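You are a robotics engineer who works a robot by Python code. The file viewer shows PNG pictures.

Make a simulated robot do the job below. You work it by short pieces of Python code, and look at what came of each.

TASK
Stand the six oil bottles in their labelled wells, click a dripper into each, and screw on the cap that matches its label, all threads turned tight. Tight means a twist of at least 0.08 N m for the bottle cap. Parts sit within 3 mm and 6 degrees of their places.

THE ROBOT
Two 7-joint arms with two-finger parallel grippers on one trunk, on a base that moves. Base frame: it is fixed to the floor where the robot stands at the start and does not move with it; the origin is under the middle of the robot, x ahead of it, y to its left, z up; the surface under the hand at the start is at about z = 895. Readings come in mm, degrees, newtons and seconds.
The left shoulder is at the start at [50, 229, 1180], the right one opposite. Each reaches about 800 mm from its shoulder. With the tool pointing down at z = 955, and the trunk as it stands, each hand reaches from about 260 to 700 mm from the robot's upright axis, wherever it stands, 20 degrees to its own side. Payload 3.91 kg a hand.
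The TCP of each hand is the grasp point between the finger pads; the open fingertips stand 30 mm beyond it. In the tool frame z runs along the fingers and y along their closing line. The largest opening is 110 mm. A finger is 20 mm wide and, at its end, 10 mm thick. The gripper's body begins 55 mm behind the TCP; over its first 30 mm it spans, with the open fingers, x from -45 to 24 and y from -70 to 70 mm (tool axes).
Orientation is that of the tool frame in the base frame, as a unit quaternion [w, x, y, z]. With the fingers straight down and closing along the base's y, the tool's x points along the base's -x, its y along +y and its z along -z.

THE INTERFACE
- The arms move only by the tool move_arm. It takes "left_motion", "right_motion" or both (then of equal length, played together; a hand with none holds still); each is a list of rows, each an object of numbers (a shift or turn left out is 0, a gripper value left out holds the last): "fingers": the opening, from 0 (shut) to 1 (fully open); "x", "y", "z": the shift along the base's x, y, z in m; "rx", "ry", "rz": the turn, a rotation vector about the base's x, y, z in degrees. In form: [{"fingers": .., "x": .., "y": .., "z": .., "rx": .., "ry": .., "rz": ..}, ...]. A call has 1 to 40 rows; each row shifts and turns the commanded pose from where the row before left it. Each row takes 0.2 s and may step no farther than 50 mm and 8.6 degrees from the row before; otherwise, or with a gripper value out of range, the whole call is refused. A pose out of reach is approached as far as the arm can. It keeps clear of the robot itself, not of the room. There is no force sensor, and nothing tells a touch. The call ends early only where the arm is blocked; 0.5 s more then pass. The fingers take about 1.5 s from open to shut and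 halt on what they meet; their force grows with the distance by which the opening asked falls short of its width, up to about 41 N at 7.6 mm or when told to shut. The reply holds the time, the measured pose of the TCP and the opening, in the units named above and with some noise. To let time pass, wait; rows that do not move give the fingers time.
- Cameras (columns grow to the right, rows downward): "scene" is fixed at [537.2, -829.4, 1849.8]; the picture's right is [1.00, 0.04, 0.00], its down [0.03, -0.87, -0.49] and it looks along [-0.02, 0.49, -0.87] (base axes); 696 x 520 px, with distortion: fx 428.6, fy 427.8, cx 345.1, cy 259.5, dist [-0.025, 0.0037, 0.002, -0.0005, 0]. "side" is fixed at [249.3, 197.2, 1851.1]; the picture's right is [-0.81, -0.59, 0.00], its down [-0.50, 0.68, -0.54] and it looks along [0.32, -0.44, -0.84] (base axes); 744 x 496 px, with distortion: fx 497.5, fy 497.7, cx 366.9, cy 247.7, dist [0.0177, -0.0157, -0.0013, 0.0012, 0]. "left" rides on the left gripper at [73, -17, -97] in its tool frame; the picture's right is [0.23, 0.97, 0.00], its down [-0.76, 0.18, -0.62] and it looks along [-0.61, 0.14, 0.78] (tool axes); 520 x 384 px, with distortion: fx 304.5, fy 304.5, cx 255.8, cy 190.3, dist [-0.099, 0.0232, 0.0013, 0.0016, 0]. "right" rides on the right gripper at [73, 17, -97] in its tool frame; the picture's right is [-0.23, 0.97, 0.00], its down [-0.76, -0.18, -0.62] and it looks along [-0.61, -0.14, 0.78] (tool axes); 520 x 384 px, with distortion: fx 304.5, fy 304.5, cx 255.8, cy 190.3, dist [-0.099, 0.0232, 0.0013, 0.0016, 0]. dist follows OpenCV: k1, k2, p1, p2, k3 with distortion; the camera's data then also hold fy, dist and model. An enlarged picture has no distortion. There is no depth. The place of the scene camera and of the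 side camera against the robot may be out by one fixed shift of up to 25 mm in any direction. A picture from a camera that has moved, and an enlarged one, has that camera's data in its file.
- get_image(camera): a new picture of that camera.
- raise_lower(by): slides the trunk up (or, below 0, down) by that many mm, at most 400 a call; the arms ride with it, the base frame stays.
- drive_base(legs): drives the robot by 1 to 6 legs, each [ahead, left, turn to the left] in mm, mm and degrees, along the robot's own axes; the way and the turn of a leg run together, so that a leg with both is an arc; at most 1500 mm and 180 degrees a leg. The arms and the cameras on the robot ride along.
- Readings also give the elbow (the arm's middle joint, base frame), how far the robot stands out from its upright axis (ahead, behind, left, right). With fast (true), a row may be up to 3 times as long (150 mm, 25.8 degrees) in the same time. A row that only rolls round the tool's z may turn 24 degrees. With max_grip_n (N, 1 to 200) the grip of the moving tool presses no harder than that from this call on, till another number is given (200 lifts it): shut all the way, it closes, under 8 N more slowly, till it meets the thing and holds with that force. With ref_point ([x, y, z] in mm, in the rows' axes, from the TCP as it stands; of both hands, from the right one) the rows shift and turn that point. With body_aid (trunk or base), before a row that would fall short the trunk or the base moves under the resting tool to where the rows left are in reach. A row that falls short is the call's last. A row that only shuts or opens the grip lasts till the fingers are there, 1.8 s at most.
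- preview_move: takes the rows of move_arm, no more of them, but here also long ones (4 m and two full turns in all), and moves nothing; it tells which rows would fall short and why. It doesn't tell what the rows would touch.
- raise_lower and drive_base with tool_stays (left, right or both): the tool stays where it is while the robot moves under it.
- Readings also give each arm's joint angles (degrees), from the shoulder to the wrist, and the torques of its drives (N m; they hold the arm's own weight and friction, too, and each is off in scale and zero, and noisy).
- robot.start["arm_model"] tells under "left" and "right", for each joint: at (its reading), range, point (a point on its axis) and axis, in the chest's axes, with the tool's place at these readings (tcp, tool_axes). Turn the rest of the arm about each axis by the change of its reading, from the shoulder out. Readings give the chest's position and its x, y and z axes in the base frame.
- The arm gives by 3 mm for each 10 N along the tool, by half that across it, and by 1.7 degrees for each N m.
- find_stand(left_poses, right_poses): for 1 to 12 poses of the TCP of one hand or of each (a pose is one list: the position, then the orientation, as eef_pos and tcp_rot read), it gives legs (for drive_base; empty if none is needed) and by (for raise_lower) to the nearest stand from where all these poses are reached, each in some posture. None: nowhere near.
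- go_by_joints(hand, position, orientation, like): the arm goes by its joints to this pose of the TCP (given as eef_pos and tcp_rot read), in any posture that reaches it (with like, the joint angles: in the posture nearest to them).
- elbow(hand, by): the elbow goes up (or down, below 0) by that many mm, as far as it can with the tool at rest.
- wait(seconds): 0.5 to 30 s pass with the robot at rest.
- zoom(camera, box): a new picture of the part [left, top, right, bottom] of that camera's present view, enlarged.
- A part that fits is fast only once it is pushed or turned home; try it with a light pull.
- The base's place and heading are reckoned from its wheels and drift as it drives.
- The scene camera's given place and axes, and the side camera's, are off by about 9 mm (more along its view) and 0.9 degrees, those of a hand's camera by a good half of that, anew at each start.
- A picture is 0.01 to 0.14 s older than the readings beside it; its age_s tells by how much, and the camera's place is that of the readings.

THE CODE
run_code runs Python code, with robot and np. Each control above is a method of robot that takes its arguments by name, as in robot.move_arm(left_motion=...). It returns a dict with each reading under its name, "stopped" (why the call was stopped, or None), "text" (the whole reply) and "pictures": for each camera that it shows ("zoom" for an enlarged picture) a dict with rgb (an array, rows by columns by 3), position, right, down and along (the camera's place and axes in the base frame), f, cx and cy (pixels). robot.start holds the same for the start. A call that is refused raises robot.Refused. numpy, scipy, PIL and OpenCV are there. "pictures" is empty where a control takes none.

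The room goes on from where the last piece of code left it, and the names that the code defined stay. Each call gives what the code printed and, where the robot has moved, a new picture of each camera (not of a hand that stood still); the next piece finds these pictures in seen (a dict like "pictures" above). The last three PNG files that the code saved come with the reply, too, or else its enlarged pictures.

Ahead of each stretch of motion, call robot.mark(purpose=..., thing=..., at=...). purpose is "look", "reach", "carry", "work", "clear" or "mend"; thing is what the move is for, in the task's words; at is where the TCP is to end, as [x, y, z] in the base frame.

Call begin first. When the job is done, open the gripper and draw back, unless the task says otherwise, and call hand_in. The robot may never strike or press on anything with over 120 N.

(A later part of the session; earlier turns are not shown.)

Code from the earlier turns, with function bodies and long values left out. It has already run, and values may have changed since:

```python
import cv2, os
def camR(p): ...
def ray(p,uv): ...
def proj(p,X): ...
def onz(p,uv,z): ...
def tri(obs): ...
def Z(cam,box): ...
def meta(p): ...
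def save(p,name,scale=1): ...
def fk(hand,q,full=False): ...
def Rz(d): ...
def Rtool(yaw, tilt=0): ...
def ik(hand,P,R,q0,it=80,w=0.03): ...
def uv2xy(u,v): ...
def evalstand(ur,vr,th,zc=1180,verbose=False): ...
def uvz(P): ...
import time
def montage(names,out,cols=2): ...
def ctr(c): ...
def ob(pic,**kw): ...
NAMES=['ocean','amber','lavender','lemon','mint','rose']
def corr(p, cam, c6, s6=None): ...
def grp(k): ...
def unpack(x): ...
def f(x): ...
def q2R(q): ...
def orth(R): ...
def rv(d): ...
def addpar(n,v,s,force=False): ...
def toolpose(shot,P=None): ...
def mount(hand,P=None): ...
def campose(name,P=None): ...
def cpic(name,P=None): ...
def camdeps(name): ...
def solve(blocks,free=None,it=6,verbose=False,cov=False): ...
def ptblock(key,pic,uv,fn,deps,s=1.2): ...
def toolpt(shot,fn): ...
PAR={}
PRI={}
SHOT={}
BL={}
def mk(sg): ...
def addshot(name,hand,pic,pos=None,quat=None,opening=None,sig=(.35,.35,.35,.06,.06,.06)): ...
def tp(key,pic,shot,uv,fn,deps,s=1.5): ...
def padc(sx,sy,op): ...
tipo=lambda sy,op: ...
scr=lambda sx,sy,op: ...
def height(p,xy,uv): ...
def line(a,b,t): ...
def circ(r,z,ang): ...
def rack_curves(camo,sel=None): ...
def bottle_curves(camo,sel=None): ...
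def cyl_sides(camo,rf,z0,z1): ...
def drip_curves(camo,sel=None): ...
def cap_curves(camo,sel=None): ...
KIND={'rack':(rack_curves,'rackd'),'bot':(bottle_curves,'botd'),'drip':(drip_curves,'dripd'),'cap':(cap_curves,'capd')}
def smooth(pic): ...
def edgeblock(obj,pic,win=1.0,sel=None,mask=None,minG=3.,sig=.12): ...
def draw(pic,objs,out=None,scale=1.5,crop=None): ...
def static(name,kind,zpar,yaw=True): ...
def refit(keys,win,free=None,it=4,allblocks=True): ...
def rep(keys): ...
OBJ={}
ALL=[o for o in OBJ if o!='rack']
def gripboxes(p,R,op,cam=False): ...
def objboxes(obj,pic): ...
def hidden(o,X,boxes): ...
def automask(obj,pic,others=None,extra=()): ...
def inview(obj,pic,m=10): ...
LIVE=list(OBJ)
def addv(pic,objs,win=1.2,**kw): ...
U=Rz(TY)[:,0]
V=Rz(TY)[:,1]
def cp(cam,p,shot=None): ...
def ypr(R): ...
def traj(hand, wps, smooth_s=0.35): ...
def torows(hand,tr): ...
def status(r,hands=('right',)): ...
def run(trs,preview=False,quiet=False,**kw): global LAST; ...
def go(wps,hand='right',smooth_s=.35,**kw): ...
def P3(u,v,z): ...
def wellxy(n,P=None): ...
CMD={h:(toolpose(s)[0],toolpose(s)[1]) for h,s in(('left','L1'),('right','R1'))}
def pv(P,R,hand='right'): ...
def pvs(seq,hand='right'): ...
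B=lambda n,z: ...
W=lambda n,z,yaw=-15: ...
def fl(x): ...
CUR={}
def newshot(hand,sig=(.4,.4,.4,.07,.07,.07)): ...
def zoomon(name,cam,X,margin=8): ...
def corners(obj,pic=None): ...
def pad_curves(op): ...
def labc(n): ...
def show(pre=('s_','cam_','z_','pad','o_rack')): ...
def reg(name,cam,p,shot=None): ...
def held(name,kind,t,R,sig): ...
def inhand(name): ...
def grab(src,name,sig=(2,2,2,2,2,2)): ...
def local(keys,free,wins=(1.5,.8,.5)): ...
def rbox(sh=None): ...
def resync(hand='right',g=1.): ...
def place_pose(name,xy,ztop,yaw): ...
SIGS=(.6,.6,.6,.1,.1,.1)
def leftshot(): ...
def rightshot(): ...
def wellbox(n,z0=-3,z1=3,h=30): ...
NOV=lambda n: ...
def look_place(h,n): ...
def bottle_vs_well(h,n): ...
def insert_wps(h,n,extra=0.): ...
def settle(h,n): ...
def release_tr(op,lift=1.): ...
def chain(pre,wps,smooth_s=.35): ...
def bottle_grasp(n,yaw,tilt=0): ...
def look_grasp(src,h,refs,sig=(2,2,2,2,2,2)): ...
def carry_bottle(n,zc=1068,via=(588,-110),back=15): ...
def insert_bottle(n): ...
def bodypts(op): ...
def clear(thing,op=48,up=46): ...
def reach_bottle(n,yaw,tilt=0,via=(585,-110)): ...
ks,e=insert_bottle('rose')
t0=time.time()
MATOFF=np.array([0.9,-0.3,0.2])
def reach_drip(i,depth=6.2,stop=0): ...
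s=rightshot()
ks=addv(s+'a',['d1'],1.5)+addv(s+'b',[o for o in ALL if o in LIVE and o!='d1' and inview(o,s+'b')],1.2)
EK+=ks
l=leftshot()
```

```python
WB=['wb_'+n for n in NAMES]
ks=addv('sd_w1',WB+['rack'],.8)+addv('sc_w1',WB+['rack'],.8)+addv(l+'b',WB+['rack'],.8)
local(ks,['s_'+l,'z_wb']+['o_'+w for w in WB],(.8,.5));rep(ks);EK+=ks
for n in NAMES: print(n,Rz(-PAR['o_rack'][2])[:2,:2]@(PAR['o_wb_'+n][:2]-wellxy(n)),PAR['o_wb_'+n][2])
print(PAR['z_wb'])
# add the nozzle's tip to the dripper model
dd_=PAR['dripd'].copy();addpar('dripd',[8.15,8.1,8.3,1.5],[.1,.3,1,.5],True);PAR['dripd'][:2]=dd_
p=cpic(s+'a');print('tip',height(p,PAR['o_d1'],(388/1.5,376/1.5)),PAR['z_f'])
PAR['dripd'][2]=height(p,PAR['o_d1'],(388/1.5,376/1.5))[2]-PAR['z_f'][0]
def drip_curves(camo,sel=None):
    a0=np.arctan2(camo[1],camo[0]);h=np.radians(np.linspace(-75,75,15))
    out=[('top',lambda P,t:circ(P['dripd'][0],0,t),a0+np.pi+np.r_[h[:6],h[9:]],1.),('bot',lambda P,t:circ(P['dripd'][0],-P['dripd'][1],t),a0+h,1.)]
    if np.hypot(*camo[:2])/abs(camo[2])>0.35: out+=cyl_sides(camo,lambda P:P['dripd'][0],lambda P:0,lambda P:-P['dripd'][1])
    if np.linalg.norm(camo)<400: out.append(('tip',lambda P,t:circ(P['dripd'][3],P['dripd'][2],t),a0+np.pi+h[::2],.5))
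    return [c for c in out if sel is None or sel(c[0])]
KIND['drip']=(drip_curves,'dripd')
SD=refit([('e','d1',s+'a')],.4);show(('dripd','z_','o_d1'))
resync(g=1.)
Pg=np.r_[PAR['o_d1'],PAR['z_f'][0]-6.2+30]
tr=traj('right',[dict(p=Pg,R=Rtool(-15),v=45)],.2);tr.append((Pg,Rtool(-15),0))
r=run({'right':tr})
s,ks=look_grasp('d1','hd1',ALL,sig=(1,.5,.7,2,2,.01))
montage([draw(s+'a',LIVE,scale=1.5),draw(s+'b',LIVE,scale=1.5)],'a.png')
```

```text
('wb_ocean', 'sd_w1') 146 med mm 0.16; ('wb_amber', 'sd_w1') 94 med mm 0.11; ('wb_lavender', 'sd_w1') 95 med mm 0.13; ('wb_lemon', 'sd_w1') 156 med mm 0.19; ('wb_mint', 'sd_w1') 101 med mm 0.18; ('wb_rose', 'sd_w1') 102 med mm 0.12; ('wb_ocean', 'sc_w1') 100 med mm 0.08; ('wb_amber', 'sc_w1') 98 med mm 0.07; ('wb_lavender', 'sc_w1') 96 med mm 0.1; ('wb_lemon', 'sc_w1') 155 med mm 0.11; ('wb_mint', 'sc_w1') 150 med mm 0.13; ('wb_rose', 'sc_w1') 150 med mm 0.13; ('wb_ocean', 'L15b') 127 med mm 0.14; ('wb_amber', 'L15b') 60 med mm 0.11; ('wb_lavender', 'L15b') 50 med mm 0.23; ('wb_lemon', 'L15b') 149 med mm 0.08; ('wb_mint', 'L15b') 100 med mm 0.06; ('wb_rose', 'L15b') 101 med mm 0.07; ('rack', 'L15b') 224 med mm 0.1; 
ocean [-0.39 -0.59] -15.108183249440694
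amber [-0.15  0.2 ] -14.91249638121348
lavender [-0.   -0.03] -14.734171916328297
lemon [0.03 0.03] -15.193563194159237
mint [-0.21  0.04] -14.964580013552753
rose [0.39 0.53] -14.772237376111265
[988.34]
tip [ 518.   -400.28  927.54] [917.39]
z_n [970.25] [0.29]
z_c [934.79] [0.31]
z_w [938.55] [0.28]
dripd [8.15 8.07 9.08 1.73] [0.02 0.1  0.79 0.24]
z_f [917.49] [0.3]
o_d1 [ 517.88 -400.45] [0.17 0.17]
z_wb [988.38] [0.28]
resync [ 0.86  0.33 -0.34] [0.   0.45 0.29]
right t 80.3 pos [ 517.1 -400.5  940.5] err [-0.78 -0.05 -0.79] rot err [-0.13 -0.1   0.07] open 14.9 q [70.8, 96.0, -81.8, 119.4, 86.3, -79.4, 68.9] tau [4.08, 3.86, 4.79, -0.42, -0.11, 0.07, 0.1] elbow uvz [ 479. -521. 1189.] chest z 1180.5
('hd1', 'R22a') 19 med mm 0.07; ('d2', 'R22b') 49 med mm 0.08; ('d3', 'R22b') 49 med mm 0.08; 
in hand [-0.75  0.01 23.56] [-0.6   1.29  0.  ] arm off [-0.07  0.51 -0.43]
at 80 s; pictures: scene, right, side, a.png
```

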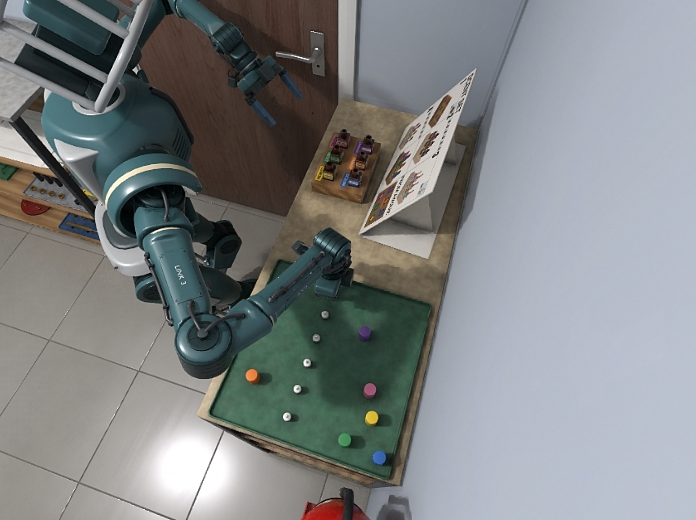

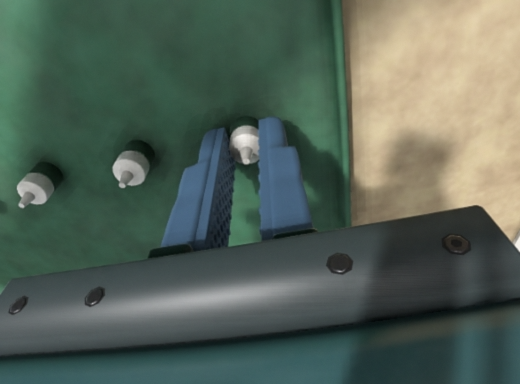

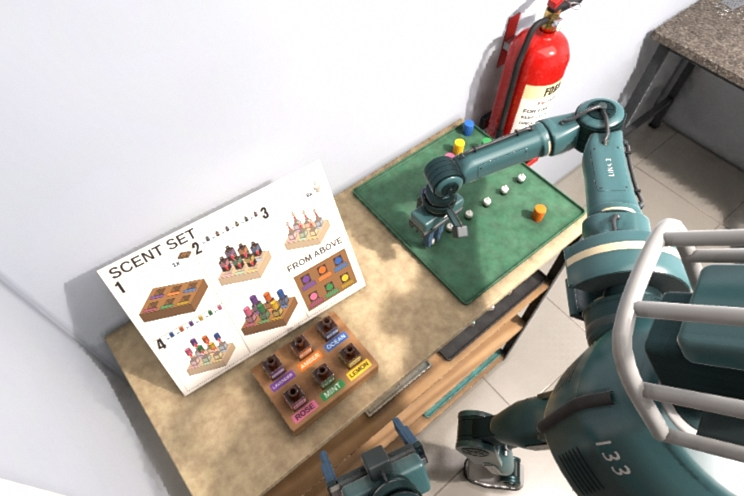

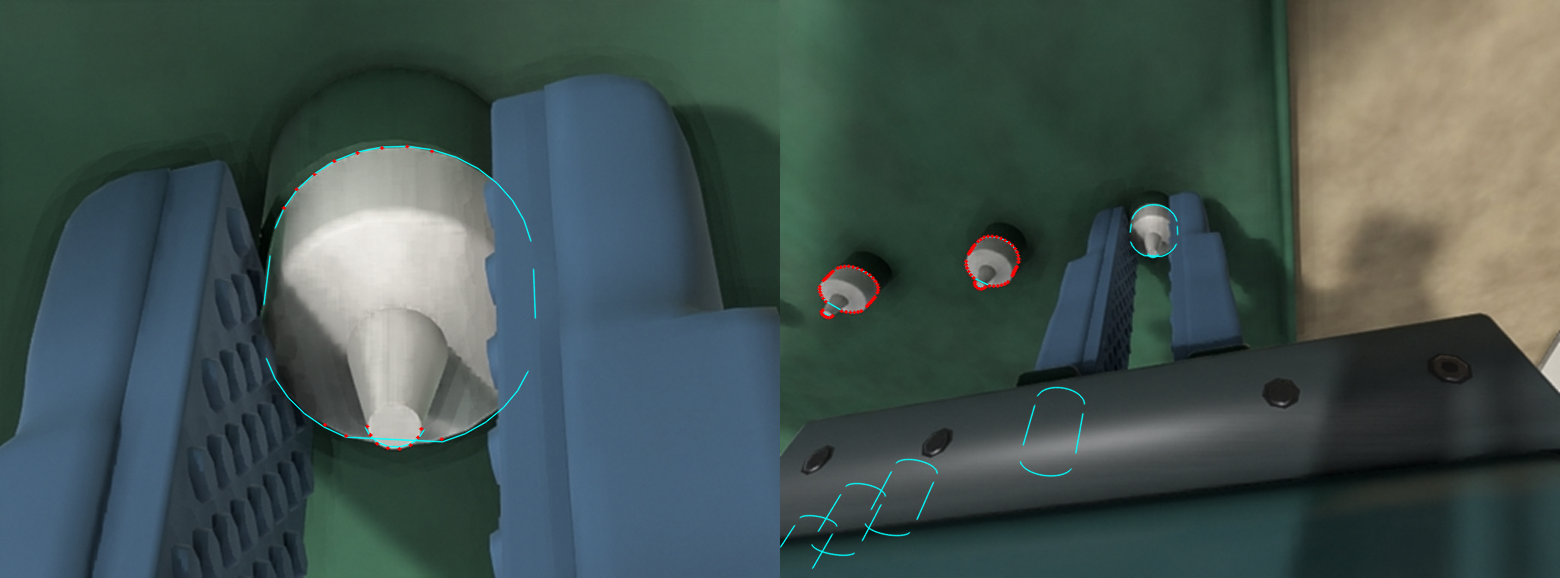

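```python
addpar('dripd',[8.15,8.07,10.1,1.5],[.05,.1,.1,.03],True)
sd=local(ks,['s_'+s,'h_hd1'],(.6,.4));print(PAR['h_hd1'])
RACKOFF=np.array([-0.8,0.,0.3])
def drip_pose(h,n,gap):
    # gap: flange's underside above the neck's rim
    t,R=inhand(h);Rt=Rtool(-15);return np.r_[PAR['o_wb_'+n][:2],PAR['z_wb'][0]+gap+PAR['dripd'][1]]-Rt@(t+R@[0,0,-10])-[0,0,10],Rt
def carry_drip(i,n,gap=14.5,off=np.zeros(3),zc=1052):
    h=f'hd{i}';Pp,Rp=drip_pose(h,n,gap);Pp=Pp-off;p0,R0=CMD['right']
    wps=[dict(p=p0+[0,0,16],v=60),dict(p=p0+[0,0,45]+8*V,v=160),dict(p=P3(min(588,(p0@U+Pp@U)/2),-90,zc-8)),dict(p=np.r_[(Pp-12*V)[:2],zc]),dict(p=Pp,v=60)]
    r=go(wps,preview=True);assert 'every row' in r['text']
    robot.mark(purpose='carry',thing='dripper',at=[float(x) for x in Pp-[0,0,gap]])
    go(wps)
carry_drip(1,'ocean',off=RACKOFF)
def shots_neck(h,n):
    s=rightshot();l=leftshot();c=np.r_[PAR['o_wb_'+n][:2],PAR['z_wb'][0]]
    zoomon(s+'a','right',np.r_[corners(h),corners('wb_'+n)[1::2]],10);reg(s+'b','right',Z('right',[40,0,460,240]),s)
    zoomon(l+'a','left',np.r_[corners(h),[c-[0,0,20]]],3);zoomon(l+'b','left',np.vstack([corners('wb_'+n)[1::2] for n in NAMES]+[corners('rack')[1::2]]),2)
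    return s,l
s,l=shots_neck('hd1','ocean')
montage([draw(s+'a',LIVE,scale=1.5),draw(l+'a',['hd1'],scale=1.5)],'a.png')
```

```text
[-0.68  0.03 23.66 -0.23  0.09  0.  ]
13 rows: every row is in reach
right t 83.4 pos [ 559.9  -81.6 1032.6] err [ 0.61 -0.16 -1.71] rot err [-0.11  0.01  0.18] open 14.9 q [87.4, 36.9, -78.4, 88.0, 87.5, -99.9, 95.6] tau [12.8, 0.12, 5.22, -0.68, -0.17, 0.15, 0.06] elbow uvz [ 570. -232. 1171.] chest z 1181.0
at 83 s; pictures: scene, right, side, a.png
```

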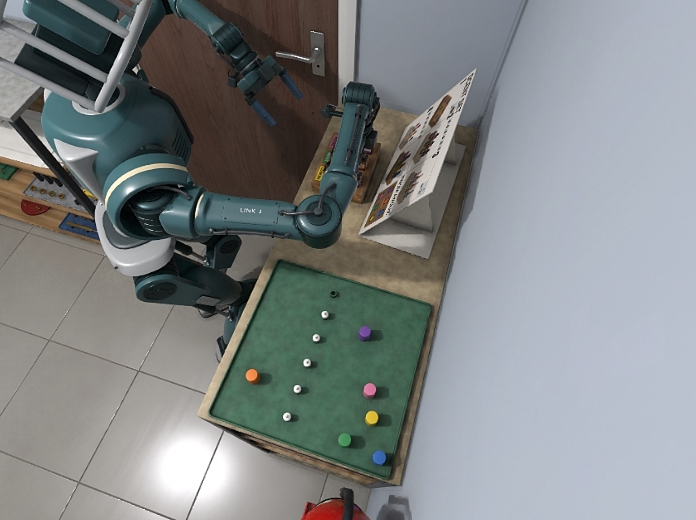

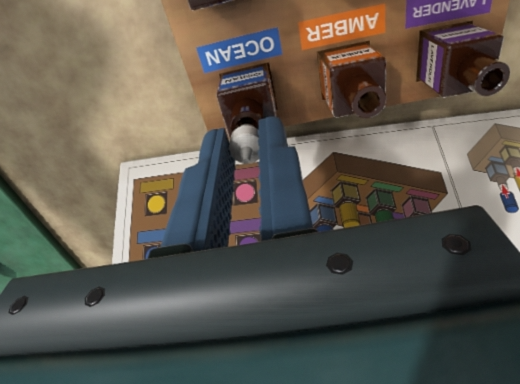

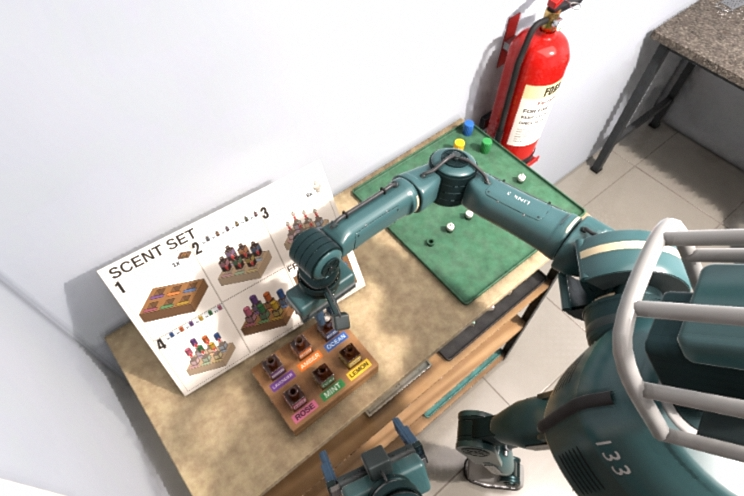

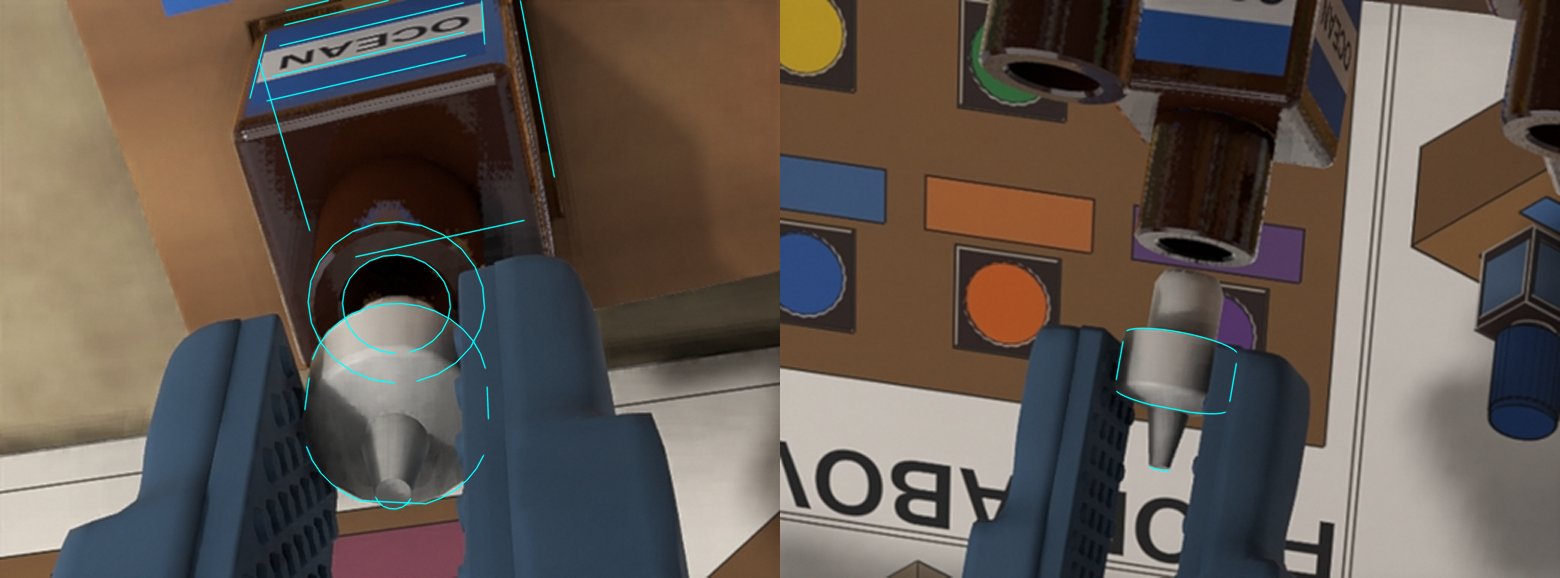

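```python
def drip_curves(camo,sel=None):
    a0=np.arctan2(camo[1],camo[0]);h=np.radians(np.linspace(-75,75,15));low=abs(camo[2])<.6*np.hypot(*camo[:2])
    out=[('top',lambda P,t:circ(P['dripd'][0],0,t),a0+np.pi+np.r_[h[:6],h[9:]],1.),('bot',lambda P,t:circ(P['dripd'][0],-P['dripd'][1],t),a0+h,1.)]
    if np.hypot(*camo[:2])/abs(camo[2])>0.35: out+=cyl_sides(camo,lambda P:P['dripd'][0],lambda P:0,lambda P:-P['dripd'][1])
    if np.linalg.norm(camo)<400 and not low: out.append(('tip',lambda P,t:circ(P['dripd'][3],P['dripd'][2],t),a0+np.pi+h[::2],.5))
    if low:
        for sg in(-1,1):
            a=a0+sg*np.pi/2
            out.append((f'noz{sg}',lambda P,t,a=a:line((3*np.cos(a),3*np.sin(a),0),(1.5*np.cos(a),1.5*np.sin(a),10.1),t),np.linspace(.35,.9,6),1.))
            out.append((f'stem{sg}',lambda P,t,a=a:line((4.8*np.cos(a),4.8*np.sin(a),-10.5),(4.8*np.cos(a),4.8*np.sin(a),-14.5),t),np.linspace(0,1,5),1.))
    return [c for c in out if sel is None or sel(c[0])]
KIND['drip']=(drip_curves,'dripd')
def gripboxes(p,R,op,cam=False):
    B=[]
    for s in(-1,1):
        B.append((np.array([0,s*(op/2+5.2),20.]),[10.5,5.6,10.6]));B.append((np.array([0,s*(op/2+7.7),-22.]),[10.5,8.1,34]))
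    B.append((np.array([0,0,-72.]),[24.5,62,19]))
    if cam: B+= [(np.array([0,0,-150.]),[48,55,75]),(np.array([73,17,-108.]),[22,22,22])]
    return [(p+R@c,R,np.array(h)) for c,h in B]
def fit_neck(h,n,s,l,hsel=None,wins=(1.,.5),quiet=False):
    w='wb_'+n;oth=[o for o in WB if o!=w];nb=[o for o in LIVE if o!='rack']
    lab=lambda c:c[0] in 'hv'
    ks=addv(s+'b',['rack'],1.3,others=nb)+addv(s+'b',[o for o in oth if inview(o,s+'b')],1.2,sel=lab)+addv(l+'b',['rack'],1.,extra=rbox())+addv(l+'b',oth,1.,extra=rbox(),sel=lab)
    local(ks,['s_'+s,'s_'+l],(1.2,.6))
    ks+=addv(s+'a',[w],1.)+addv(l+'a',[w],1.,extra=rbox())+addv(l+'b',[w],1.,extra=rbox(),sel=lab)
    ks+=addv(s+'a',[h],1.,sel=hsel)+addv(l+'a',[h],1.,extra=rbox(),sel=hsel)
    m,sg=PRI['o_'+w];PRI['o_'+w]=(PAR['o_'+w].copy(),np.array([.4,.4,1.]))
    sd=local(ks,['s_'+s,'s_'+l,'h_'+h,'o_'+w],wins)
    if not quiet: rep([k for k in ks if k[1] in(h,w)])
    return ks
def vs_neck(h,n,dz):
    t,R=OBJ[h]['pose'](PAR,None);c=np.r_[PAR['o_wb_'+n][:2],PAR['z_wb'][0]];b=t+R@[0,0,-dz]
    e=Rz(15)@(b-c);print(h,'vs neck (u,v,z)',e,'lean',np.degrees((Rz(15)@R[:,2])[:2]),'inhand',PAR['h_'+h],'arm off',toolpose(CUR['right'])[0]-CMD['right'][0],'bottle in well',Rz(15)[:2,:2]@(c[:2]-wellxy(n)));return e
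ks=fit_neck('hd1','ocean',s,l);e=vs_neck('hd1','ocean',8.07)
montage([draw(s+'a',['hd1','wb_ocean'],scale=1.5),draw(l+'a',['hd1','wb_ocean'],scale=1.5)],'a.png')
```

```text
('wb_ocean', 'R23a') 62 med mm 0.07; ('wb_ocean', 'L16a') 99 med mm 0.15; ('wb_ocean', 'L16b') 82 med mm 0.11; ('hd1', 'R23a') 21 med mm 0.07; ('hd1', 'L16a') 35 med mm 0.08; 
hd1 vs neck (u,v,z) [ 0.46  0.17 14.12] lean [ 0.09 -0.44] inhand [-0.41  0.06 23.41 -0.42  0.08  0.  ] arm off [ 0.09 -0.03 -0.33] bottle in well [-0.21 -0.55]
at 83 s; pictures: a.png
```

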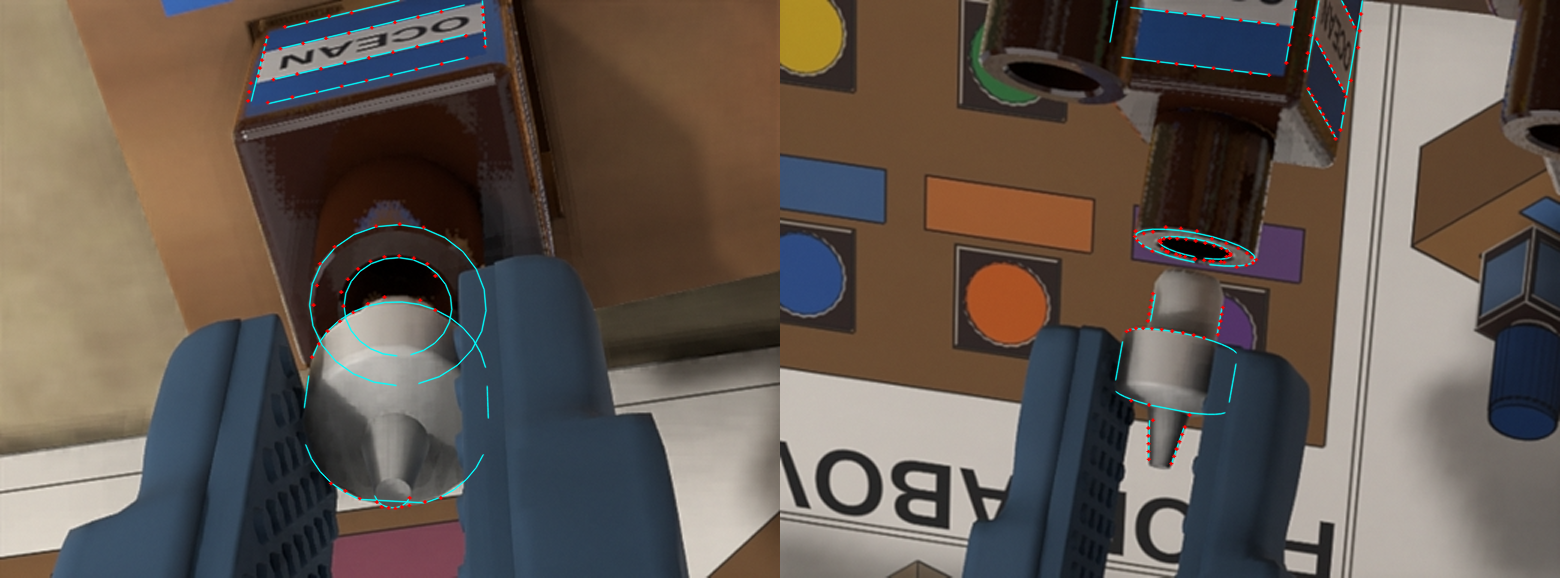

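```python
resync(g=1.)
robot.mark(purpose='work',thing='dripper, clicked into the ocean bottle',at=[float(x) for x in drip_pose('hd1','ocean',0)[0]])
P0_,Rp=drip_pose('hd1','ocean',0)
r=go([dict(p=P0_+[0,0,11.5],R=Rp,t=.25),dict(p=P0_+[0,0,3],v=22),dict(p=P0_-[0,0,3],v=12)],smooth_s=.2)
def rightshot_pressed(z):
    s=newshot('right',SIGS);S=SHOT[s];p,R=CMD['right'];S['p'][:2]=(S['p'][:2]+p[:2])/2;addpar('s_'+s,np.zeros(6),(.6,.6,1.,.12,.12,.12),True);return s
def shots_neck(h,n):
    s=rightshot_pressed(0);l=leftshot();c=np.r_[PAR['o_wb_'+n][:2],PAR['z_wb'][0]]
    zoomon(s+'a','right',np.r_[corners(h),corners('wb_'+n)[1::2]],10);reg(s+'b','right',Z('right',[40,0,460,240]),s)
    zoomon(l+'a','left',np.r_[corners(h),[c-[0,0,20]]],3);zoomon(l+'b','left',np.vstack([corners('wb_'+n)[1::2] for n in NAMES]+[corners('rack')[1::2]]),2)
    return s,l
s,l=shots_neck('hd1','ocean')
ks=fit_neck('hd1','ocean',s,l,hsel=lambda c:not c.startswith('stem'));e=vs_neck('hd1','ocean',8.07)
montage([draw(s+'a',['hd1','wb_ocean'],scale=1.5),draw(l+'a',[],scale=1.5)],'a.png')
```

```text
resync [ 0.09 -0.03 -0.33] [-0.06 -0.06  0.14]
right t 85.0 pos [ 557.9  -81.2 1019.4] err [-1.03  0.36  2.54] rot err [ 0.1  -0.13 -0.29] open 14.9 q [85.9, 37.1, -78.8, 88.4, 86.3, -98.5, 96.0] tau [10.18, 0.73, 3.64, -0.37, -0.35, 0.47, 0.18] elbow uvz [ 570. -233. 1166.] chest z 1181.1
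('wb_ocean', 'R24a') 36 med mm 0.04; ('wb_ocean', 'L17a') 69 med mm 0.07; ('wb_ocean', 'L17b') 82 med mm 0.12; ('hd1', 'R24a') 23 med mm 0.09; ('hd1', 'L17a') 26 med mm 0.2; 
hd1 vs neck (u,v,z) [-0.04  0.14  0.45] lean [-0.39 -1.25] inhand [-0.41 -0.07 23.35 -1.11 -0.27  0.  ] arm off [-0.08  0.29  3.39] bottle in well [-0.16 -0.44]
at 85 s; pictures: scene, right, side, a.png
```

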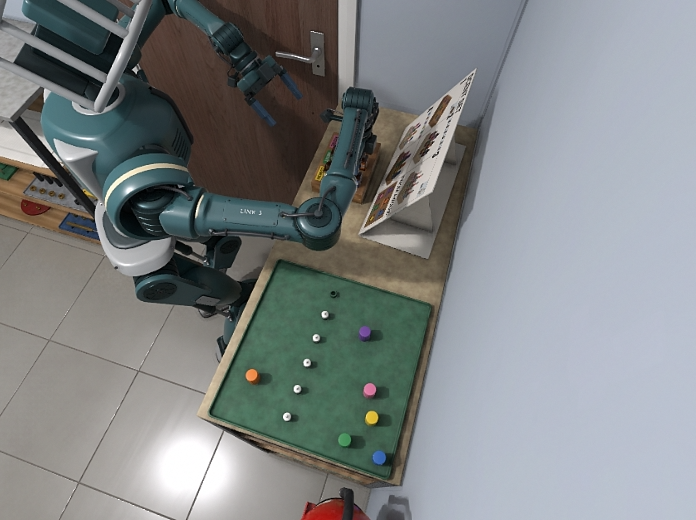

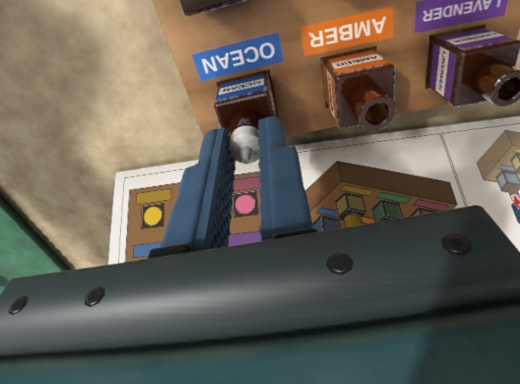

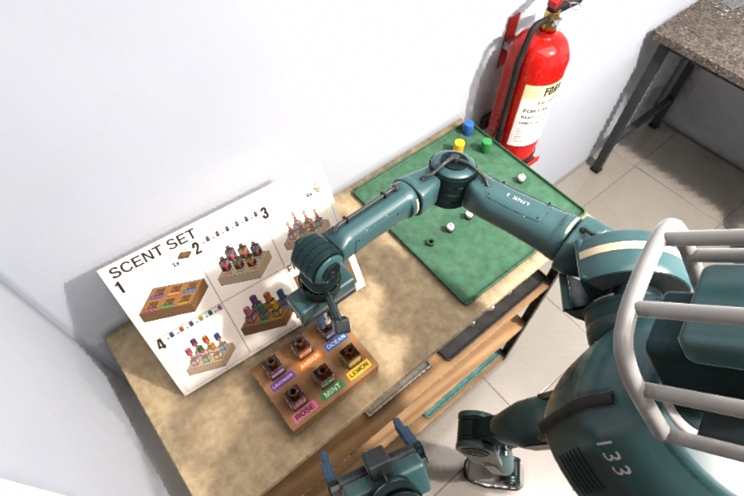

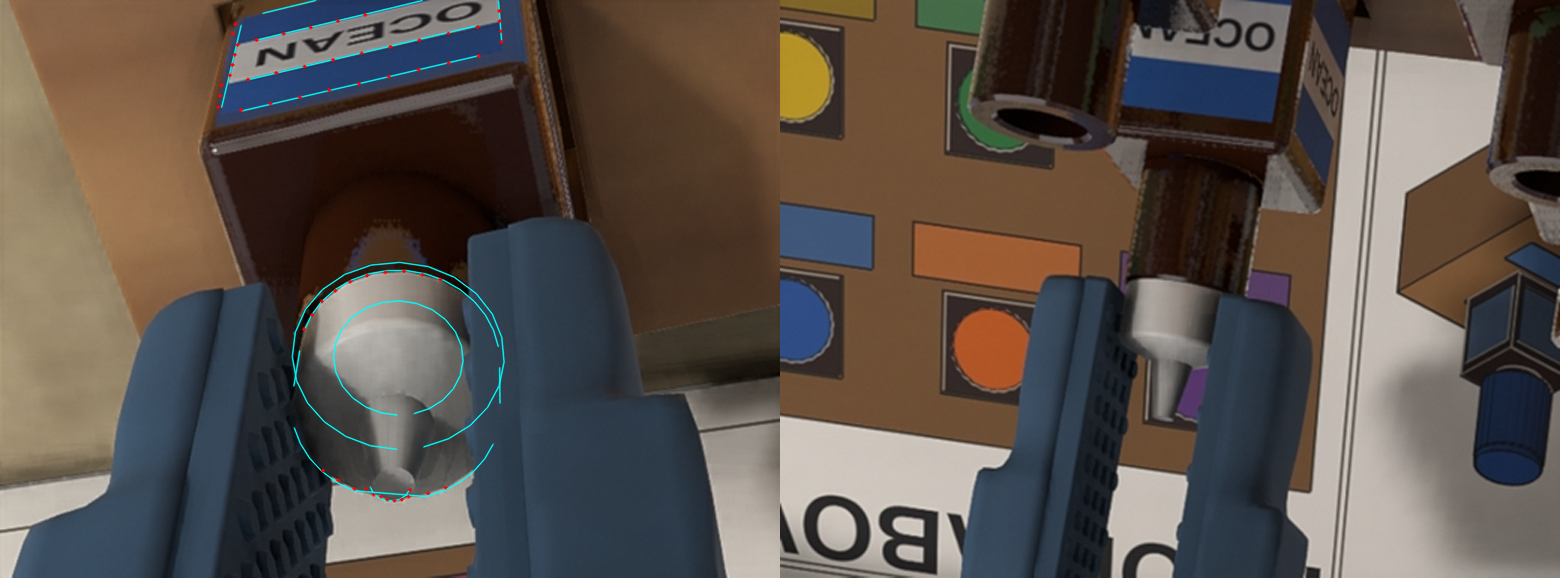

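```python
la=l
r=go([dict(p=P0_-[0,0,6],v=10)],smooth_s=.2)
s,l=shots_neck('hd1','ocean')
ks=fit_neck('hd1','ocean',s,l,hsel=lambda c:not c.startswith('stem'));e=vs_neck('hd1','ocean',8.07)
def crop3(pic,X,hw=20,out=600):
    p=cpic(pic);a=proj(p,X)[0];sc=p['f']/((np.array(X)-p['position'])@p['along']);k=out/(2*hw*sc)
    up=proj(p,np.array(X)+[0,0,1])[0]-a;ang=np.arctan2(up[0],-up[1]);c,s_=np.cos(ang),np.sin(ang)
    A=k*np.array([[c,s_],[-s_,c]]);M=np.c_[A,np.array([out/2,out/2])-A@a]
    return cv2.warpAffine(np.ascontiguousarray(p['rgb']).astype(np.uint8),M,(out,out),flags=cv2.INTER_CUBIC)
c=np.r_[PAR['o_wb_ocean'][:2],PAR['z_wb'][0]]
montage([crop3(la+'a',c),crop3(l+'a',c)],'a.png')
```

```text
right t 85.6 pos [ 557.8  -81.1 1019.4] err [-1.13  0.46  5.54] rot err [ 0.18 -0.37 -0.29] open 14.9 q [85.8, 37.1, -78.8, 88.5, 86.2, -98.4, 96.1] tau [7.57, 0.54, 2.22, -0.36, -0.26, 0.57, 0.14] elbow uvz [ 571. -234. 1166.] chest z 1181.2
('wb_ocean', 'R25a') 38 med mm 0.05; ('wb_ocean', 'L18a') 68 med mm 0.06; ('wb_ocean', 'L18b') 82 med mm 0.11; ('hd1', 'R25a') 22 med mm 0.15; ('hd1', 'L18a') 15 med mm 0.15; 
hd1 vs neck (u,v,z) [-0.46  0.29  1.09] lean [-0.44 -1.46] inhand [-0.08  0.11 22.74 -1.16 -0.14  0.  ] arm off [-0.37  0.28  6.41] bottle in well [-0.27 -0.4 ]
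at 86 s; pictures: scene, side, a.png
```

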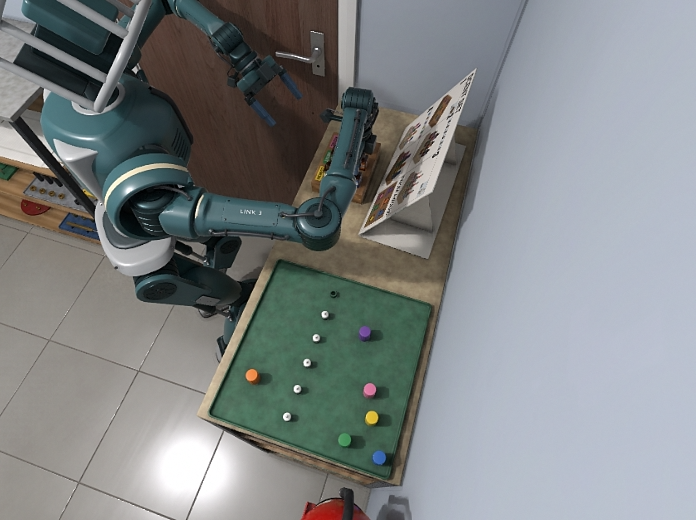

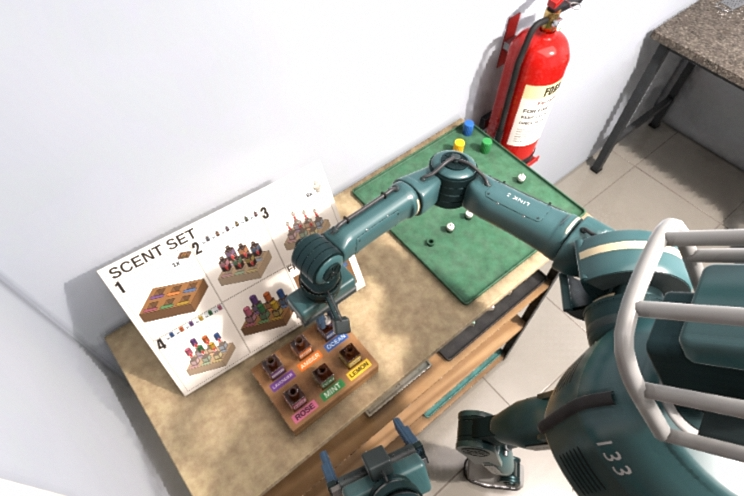

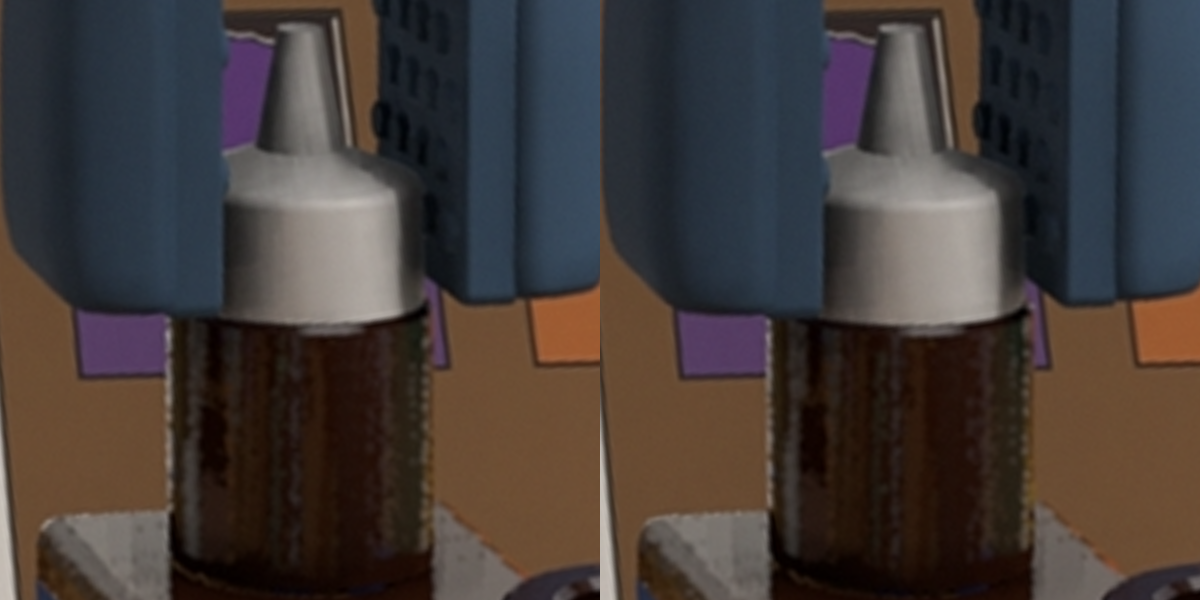

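```python
PAR['h_hd1'][:]=[-0.41,0.05,23.4,-.4,0,0]
lb=l
r=go([dict(p=P0_+[0,0,3.5],v=20)],smooth_s=.2)
l=leftshot();zoomon(l+'a','left',[c+[0,0,22],c-[0,0,45]],3)
montage([crop3(lb+'a',c),crop3(l+'a',c)],'a.png')
```

```text
right t 86.7 pos [ 559.5  -81.5 1022.6] err [ 0.57  0.06 -0.76] rot err [ 0.1  -0.13 -0.4 ] open 14.9 q [86.1, 37.1, -78.5, 88.5, 86.5, -98.9, 96.2] tau [13.79, 0.02, 5.69, -0.49, -0.1, 0.06, 0.09] elbow uvz [ 571. -232. 1169.] chest z 1180.9
at 87 s; pictures: scene, side, a.png
```

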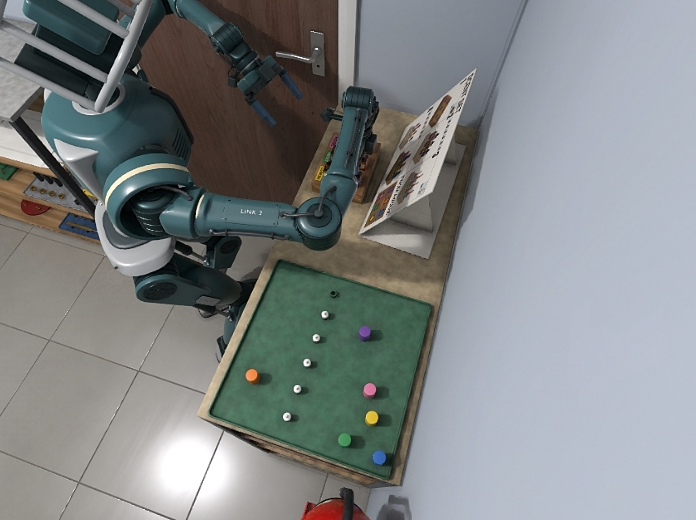

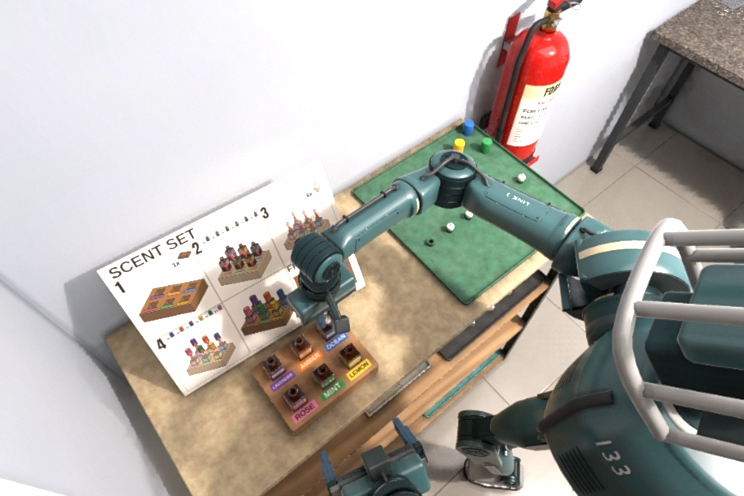

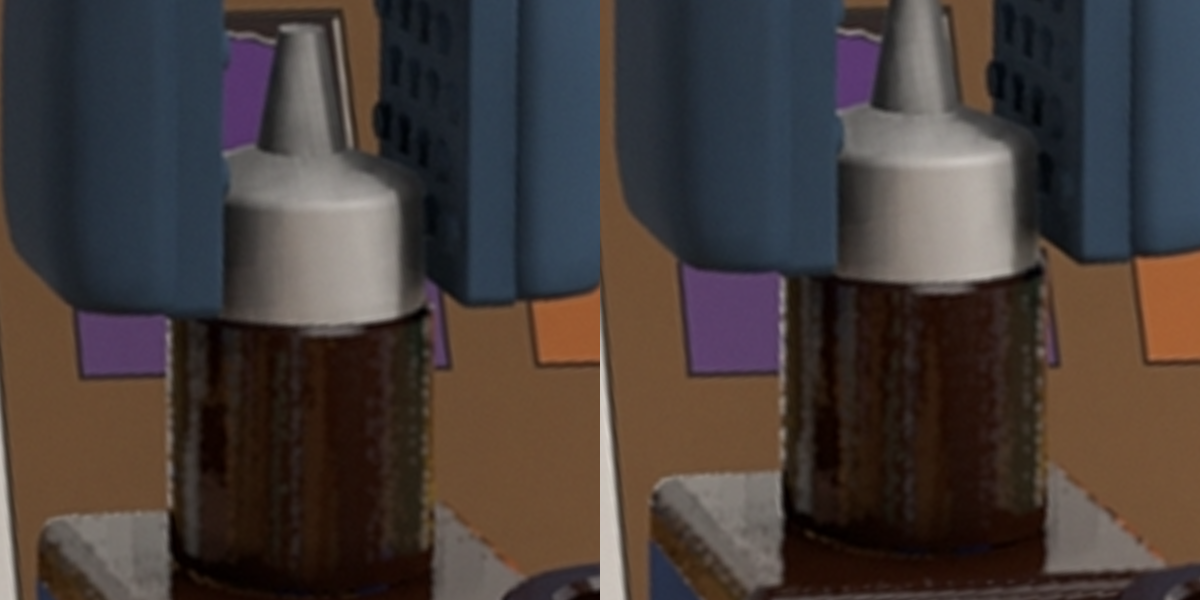

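```python
def dripdone(i,n):
    OBJ['wd_'+n]=dict(kind='drip',deps=lambda pic:['o_wb_'+n,'z_wb'],pose=lambda P,pic:(np.r_[P['o_wb_'+n][:2],P['z_wb'][0]+8.3],np.eye(3)))
    LIVE.remove(f'hd{i}');LIVE.append('wd_'+n)
def clear_drip(P0_,op=30,up=27):
    p,R=CMD['right'];robot.mark(purpose='clear',thing='dripper in its bottle',at=[float(x) for x in P0_+[0,0,up]])
    pre=[(P0_+[0,0,1.],R,None),(P0_+[0,0,-.2],R,None),(P0_+[0,0,-.2],R,op)]
    run({'right':chain(pre,[dict(p=P0_+[0,0,up],v=110)],.2)},quiet=True)
MATOFF=np.array([0.7,0.2,-0.3])
def reach_drip(i,depth=6.0):
    o=PAR[f'o_d{i}'];Pg=np.r_[o,PAR['z_f'][0]-depth+30]-MATOFF;Rg=Rtool(-15);p0,R0=CMD['right']
    wps=[dict(p=P3(p0@U+(600-p0@U)*(p0@V-10)/(p0@V+260),10,1049),R=Rg)]
    wps+=[dict(p=Pg+[0,0,45]+16*V),dict(p=Pg+[0,0,22],v=130),dict(p=Pg,v=60)]
    tr=traj('right',wps);tr.append((Pg,Rg,0))
    r=run({'right':tr},preview=True);assert 'every row' in r['text']
    robot.mark(purpose='reach',thing='dripper',at=[float(x) for x in Pg])
    run({'right':tr},max_grip_n=30)
    s,ks=look_grasp(f'd{i}',f'hd{i}',ALL,sig=(1,.4,.5,1,1,.01))
    montage([draw(s+'a',LIVE,scale=1.5),draw(s+'b',LIVE,scale=1.5)],'a.png')
clear_drip(P0_);dripdone(1,'ocean')
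reach_drip(2)
```

```text
14 rows: every row is in reach
right t 92.2 pos [ 501.1 -458.3  940.9] err [ 0.15  0.1  -0.89] rot err [ 0.1  -0.13 -0.4 ] open 14.5 q [73.9, 106.3, -87.1, 120.0, 87.6, -76.8, 59.5] tau [1.94, 3.37, 4.83, -0.4, -0.16, 0.11, 0.09] elbow uvz [ 435. -557. 1200.] chest z 1180.9
('hd2', 'R26a') 22 med mm 0.02; ('d3', 'R26b') 49 med mm 0.06; ('d4', 'R26b') 49 med mm 0.07; 
in hand [-0.79 -0.   24.42] [-0.11  0.06  0.  ] arm off [0.38 0.42 0.22]
at 92 s; pictures: scene, right, side, a.png
```

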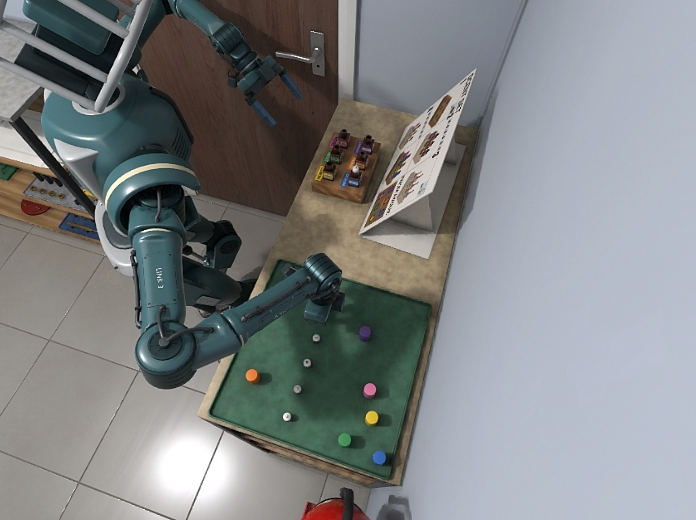

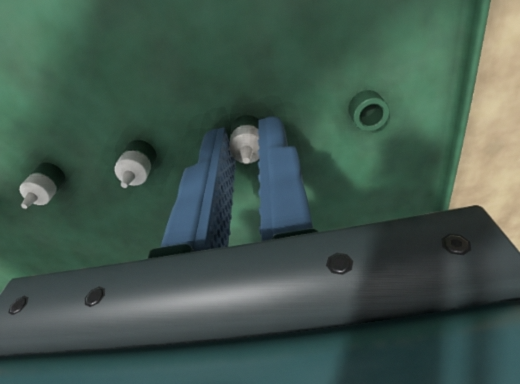

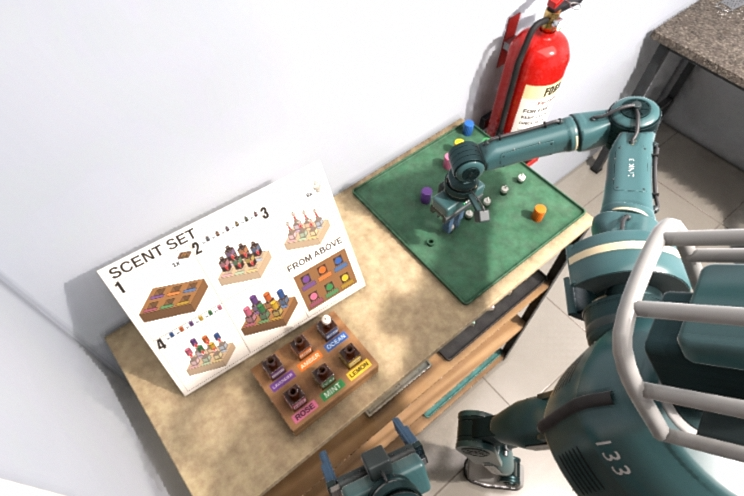

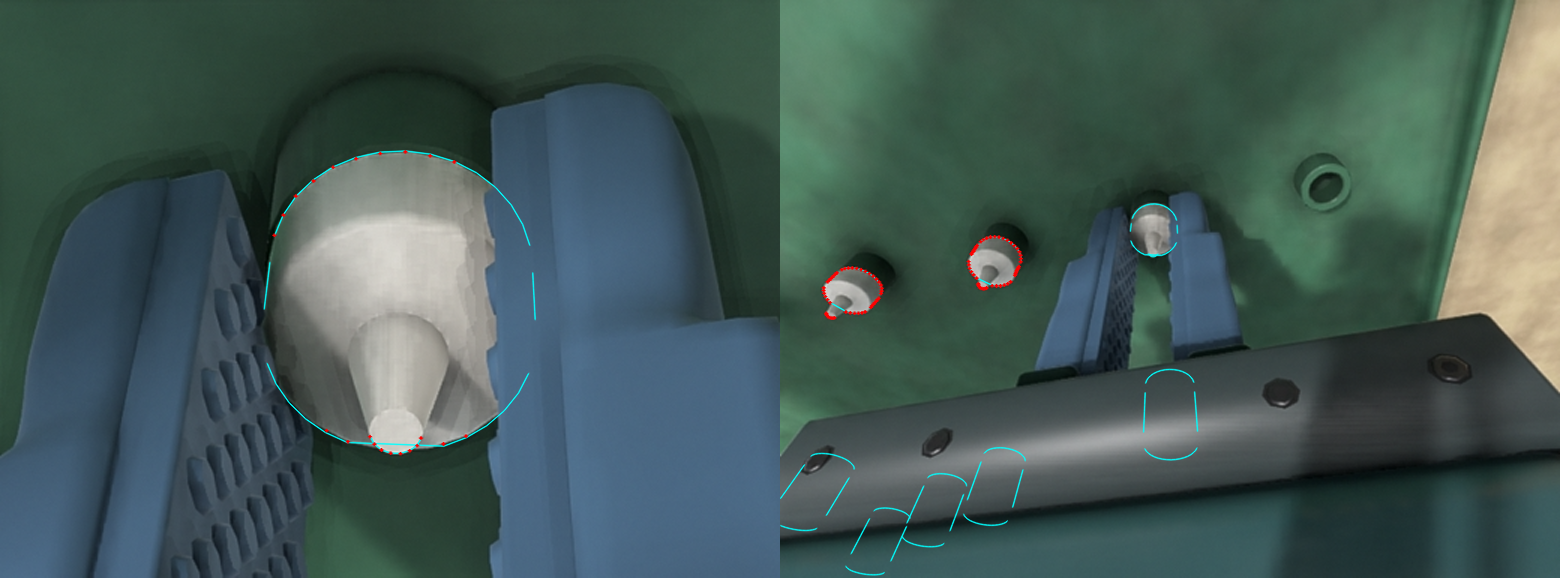

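```python
def bring_drip(i,n,zc=1060):
    h=f'hd{i}';PRI['h_'+h]=(PAR['h_'+h].copy(),np.array([.7,.3,.7,1,1,.01]))
    carry_drip(i,n,gap=14,zc=zc)
    s,l=shots_neck(h,n);ks=fit_neck(h,n,s,l);e=vs_neck(h,n,8.07)
    montage([draw(s+'a',[h,'wb_'+n],scale=1.5),draw(l+'a',[h,'wb_'+n],scale=1.5)],'a.png');return e
e=bring_drip(2,'amber')
```

```text
16 rows: every row is in reach
right t 95.7 pos [ 575.3  -19.9 1034.6] err [ 0.33  0.94 -0.27] rot err [ 0.1  -0.13 -0.4 ] open 14.5 q [87.9, 24.8, -78.5, 72.2, 84.8, -99.5, 92.3] tau [14.4, 0.15, 5.04, 0.04, -0.14, 0.14, 0.08] elbow uvz [ 549. -166. 1176.] chest z 1182.2
('wb_amber', 'R27a') 64 med mm 0.05; ('wb_amber', 'L20a') 57 med mm 0.25; ('wb_amber', 'L20b') 17 med mm 0.05; ('hd2', 'R27a') 21 med mm 0.11; ('hd2', 'L20a') 39 med mm 0.08; 
hd2 vs neck (u,v,z) [ 0.03  0.62 13.92] lean [-0.16 -0.13] inhand [-0.41  0.09 24.05 -0.18 -0.07  0.  ] arm off [ 0.53  0.36 -0.45] bottle in well [0.  0.2]
at 96 s; pictures: scene, right, side, a.png
```

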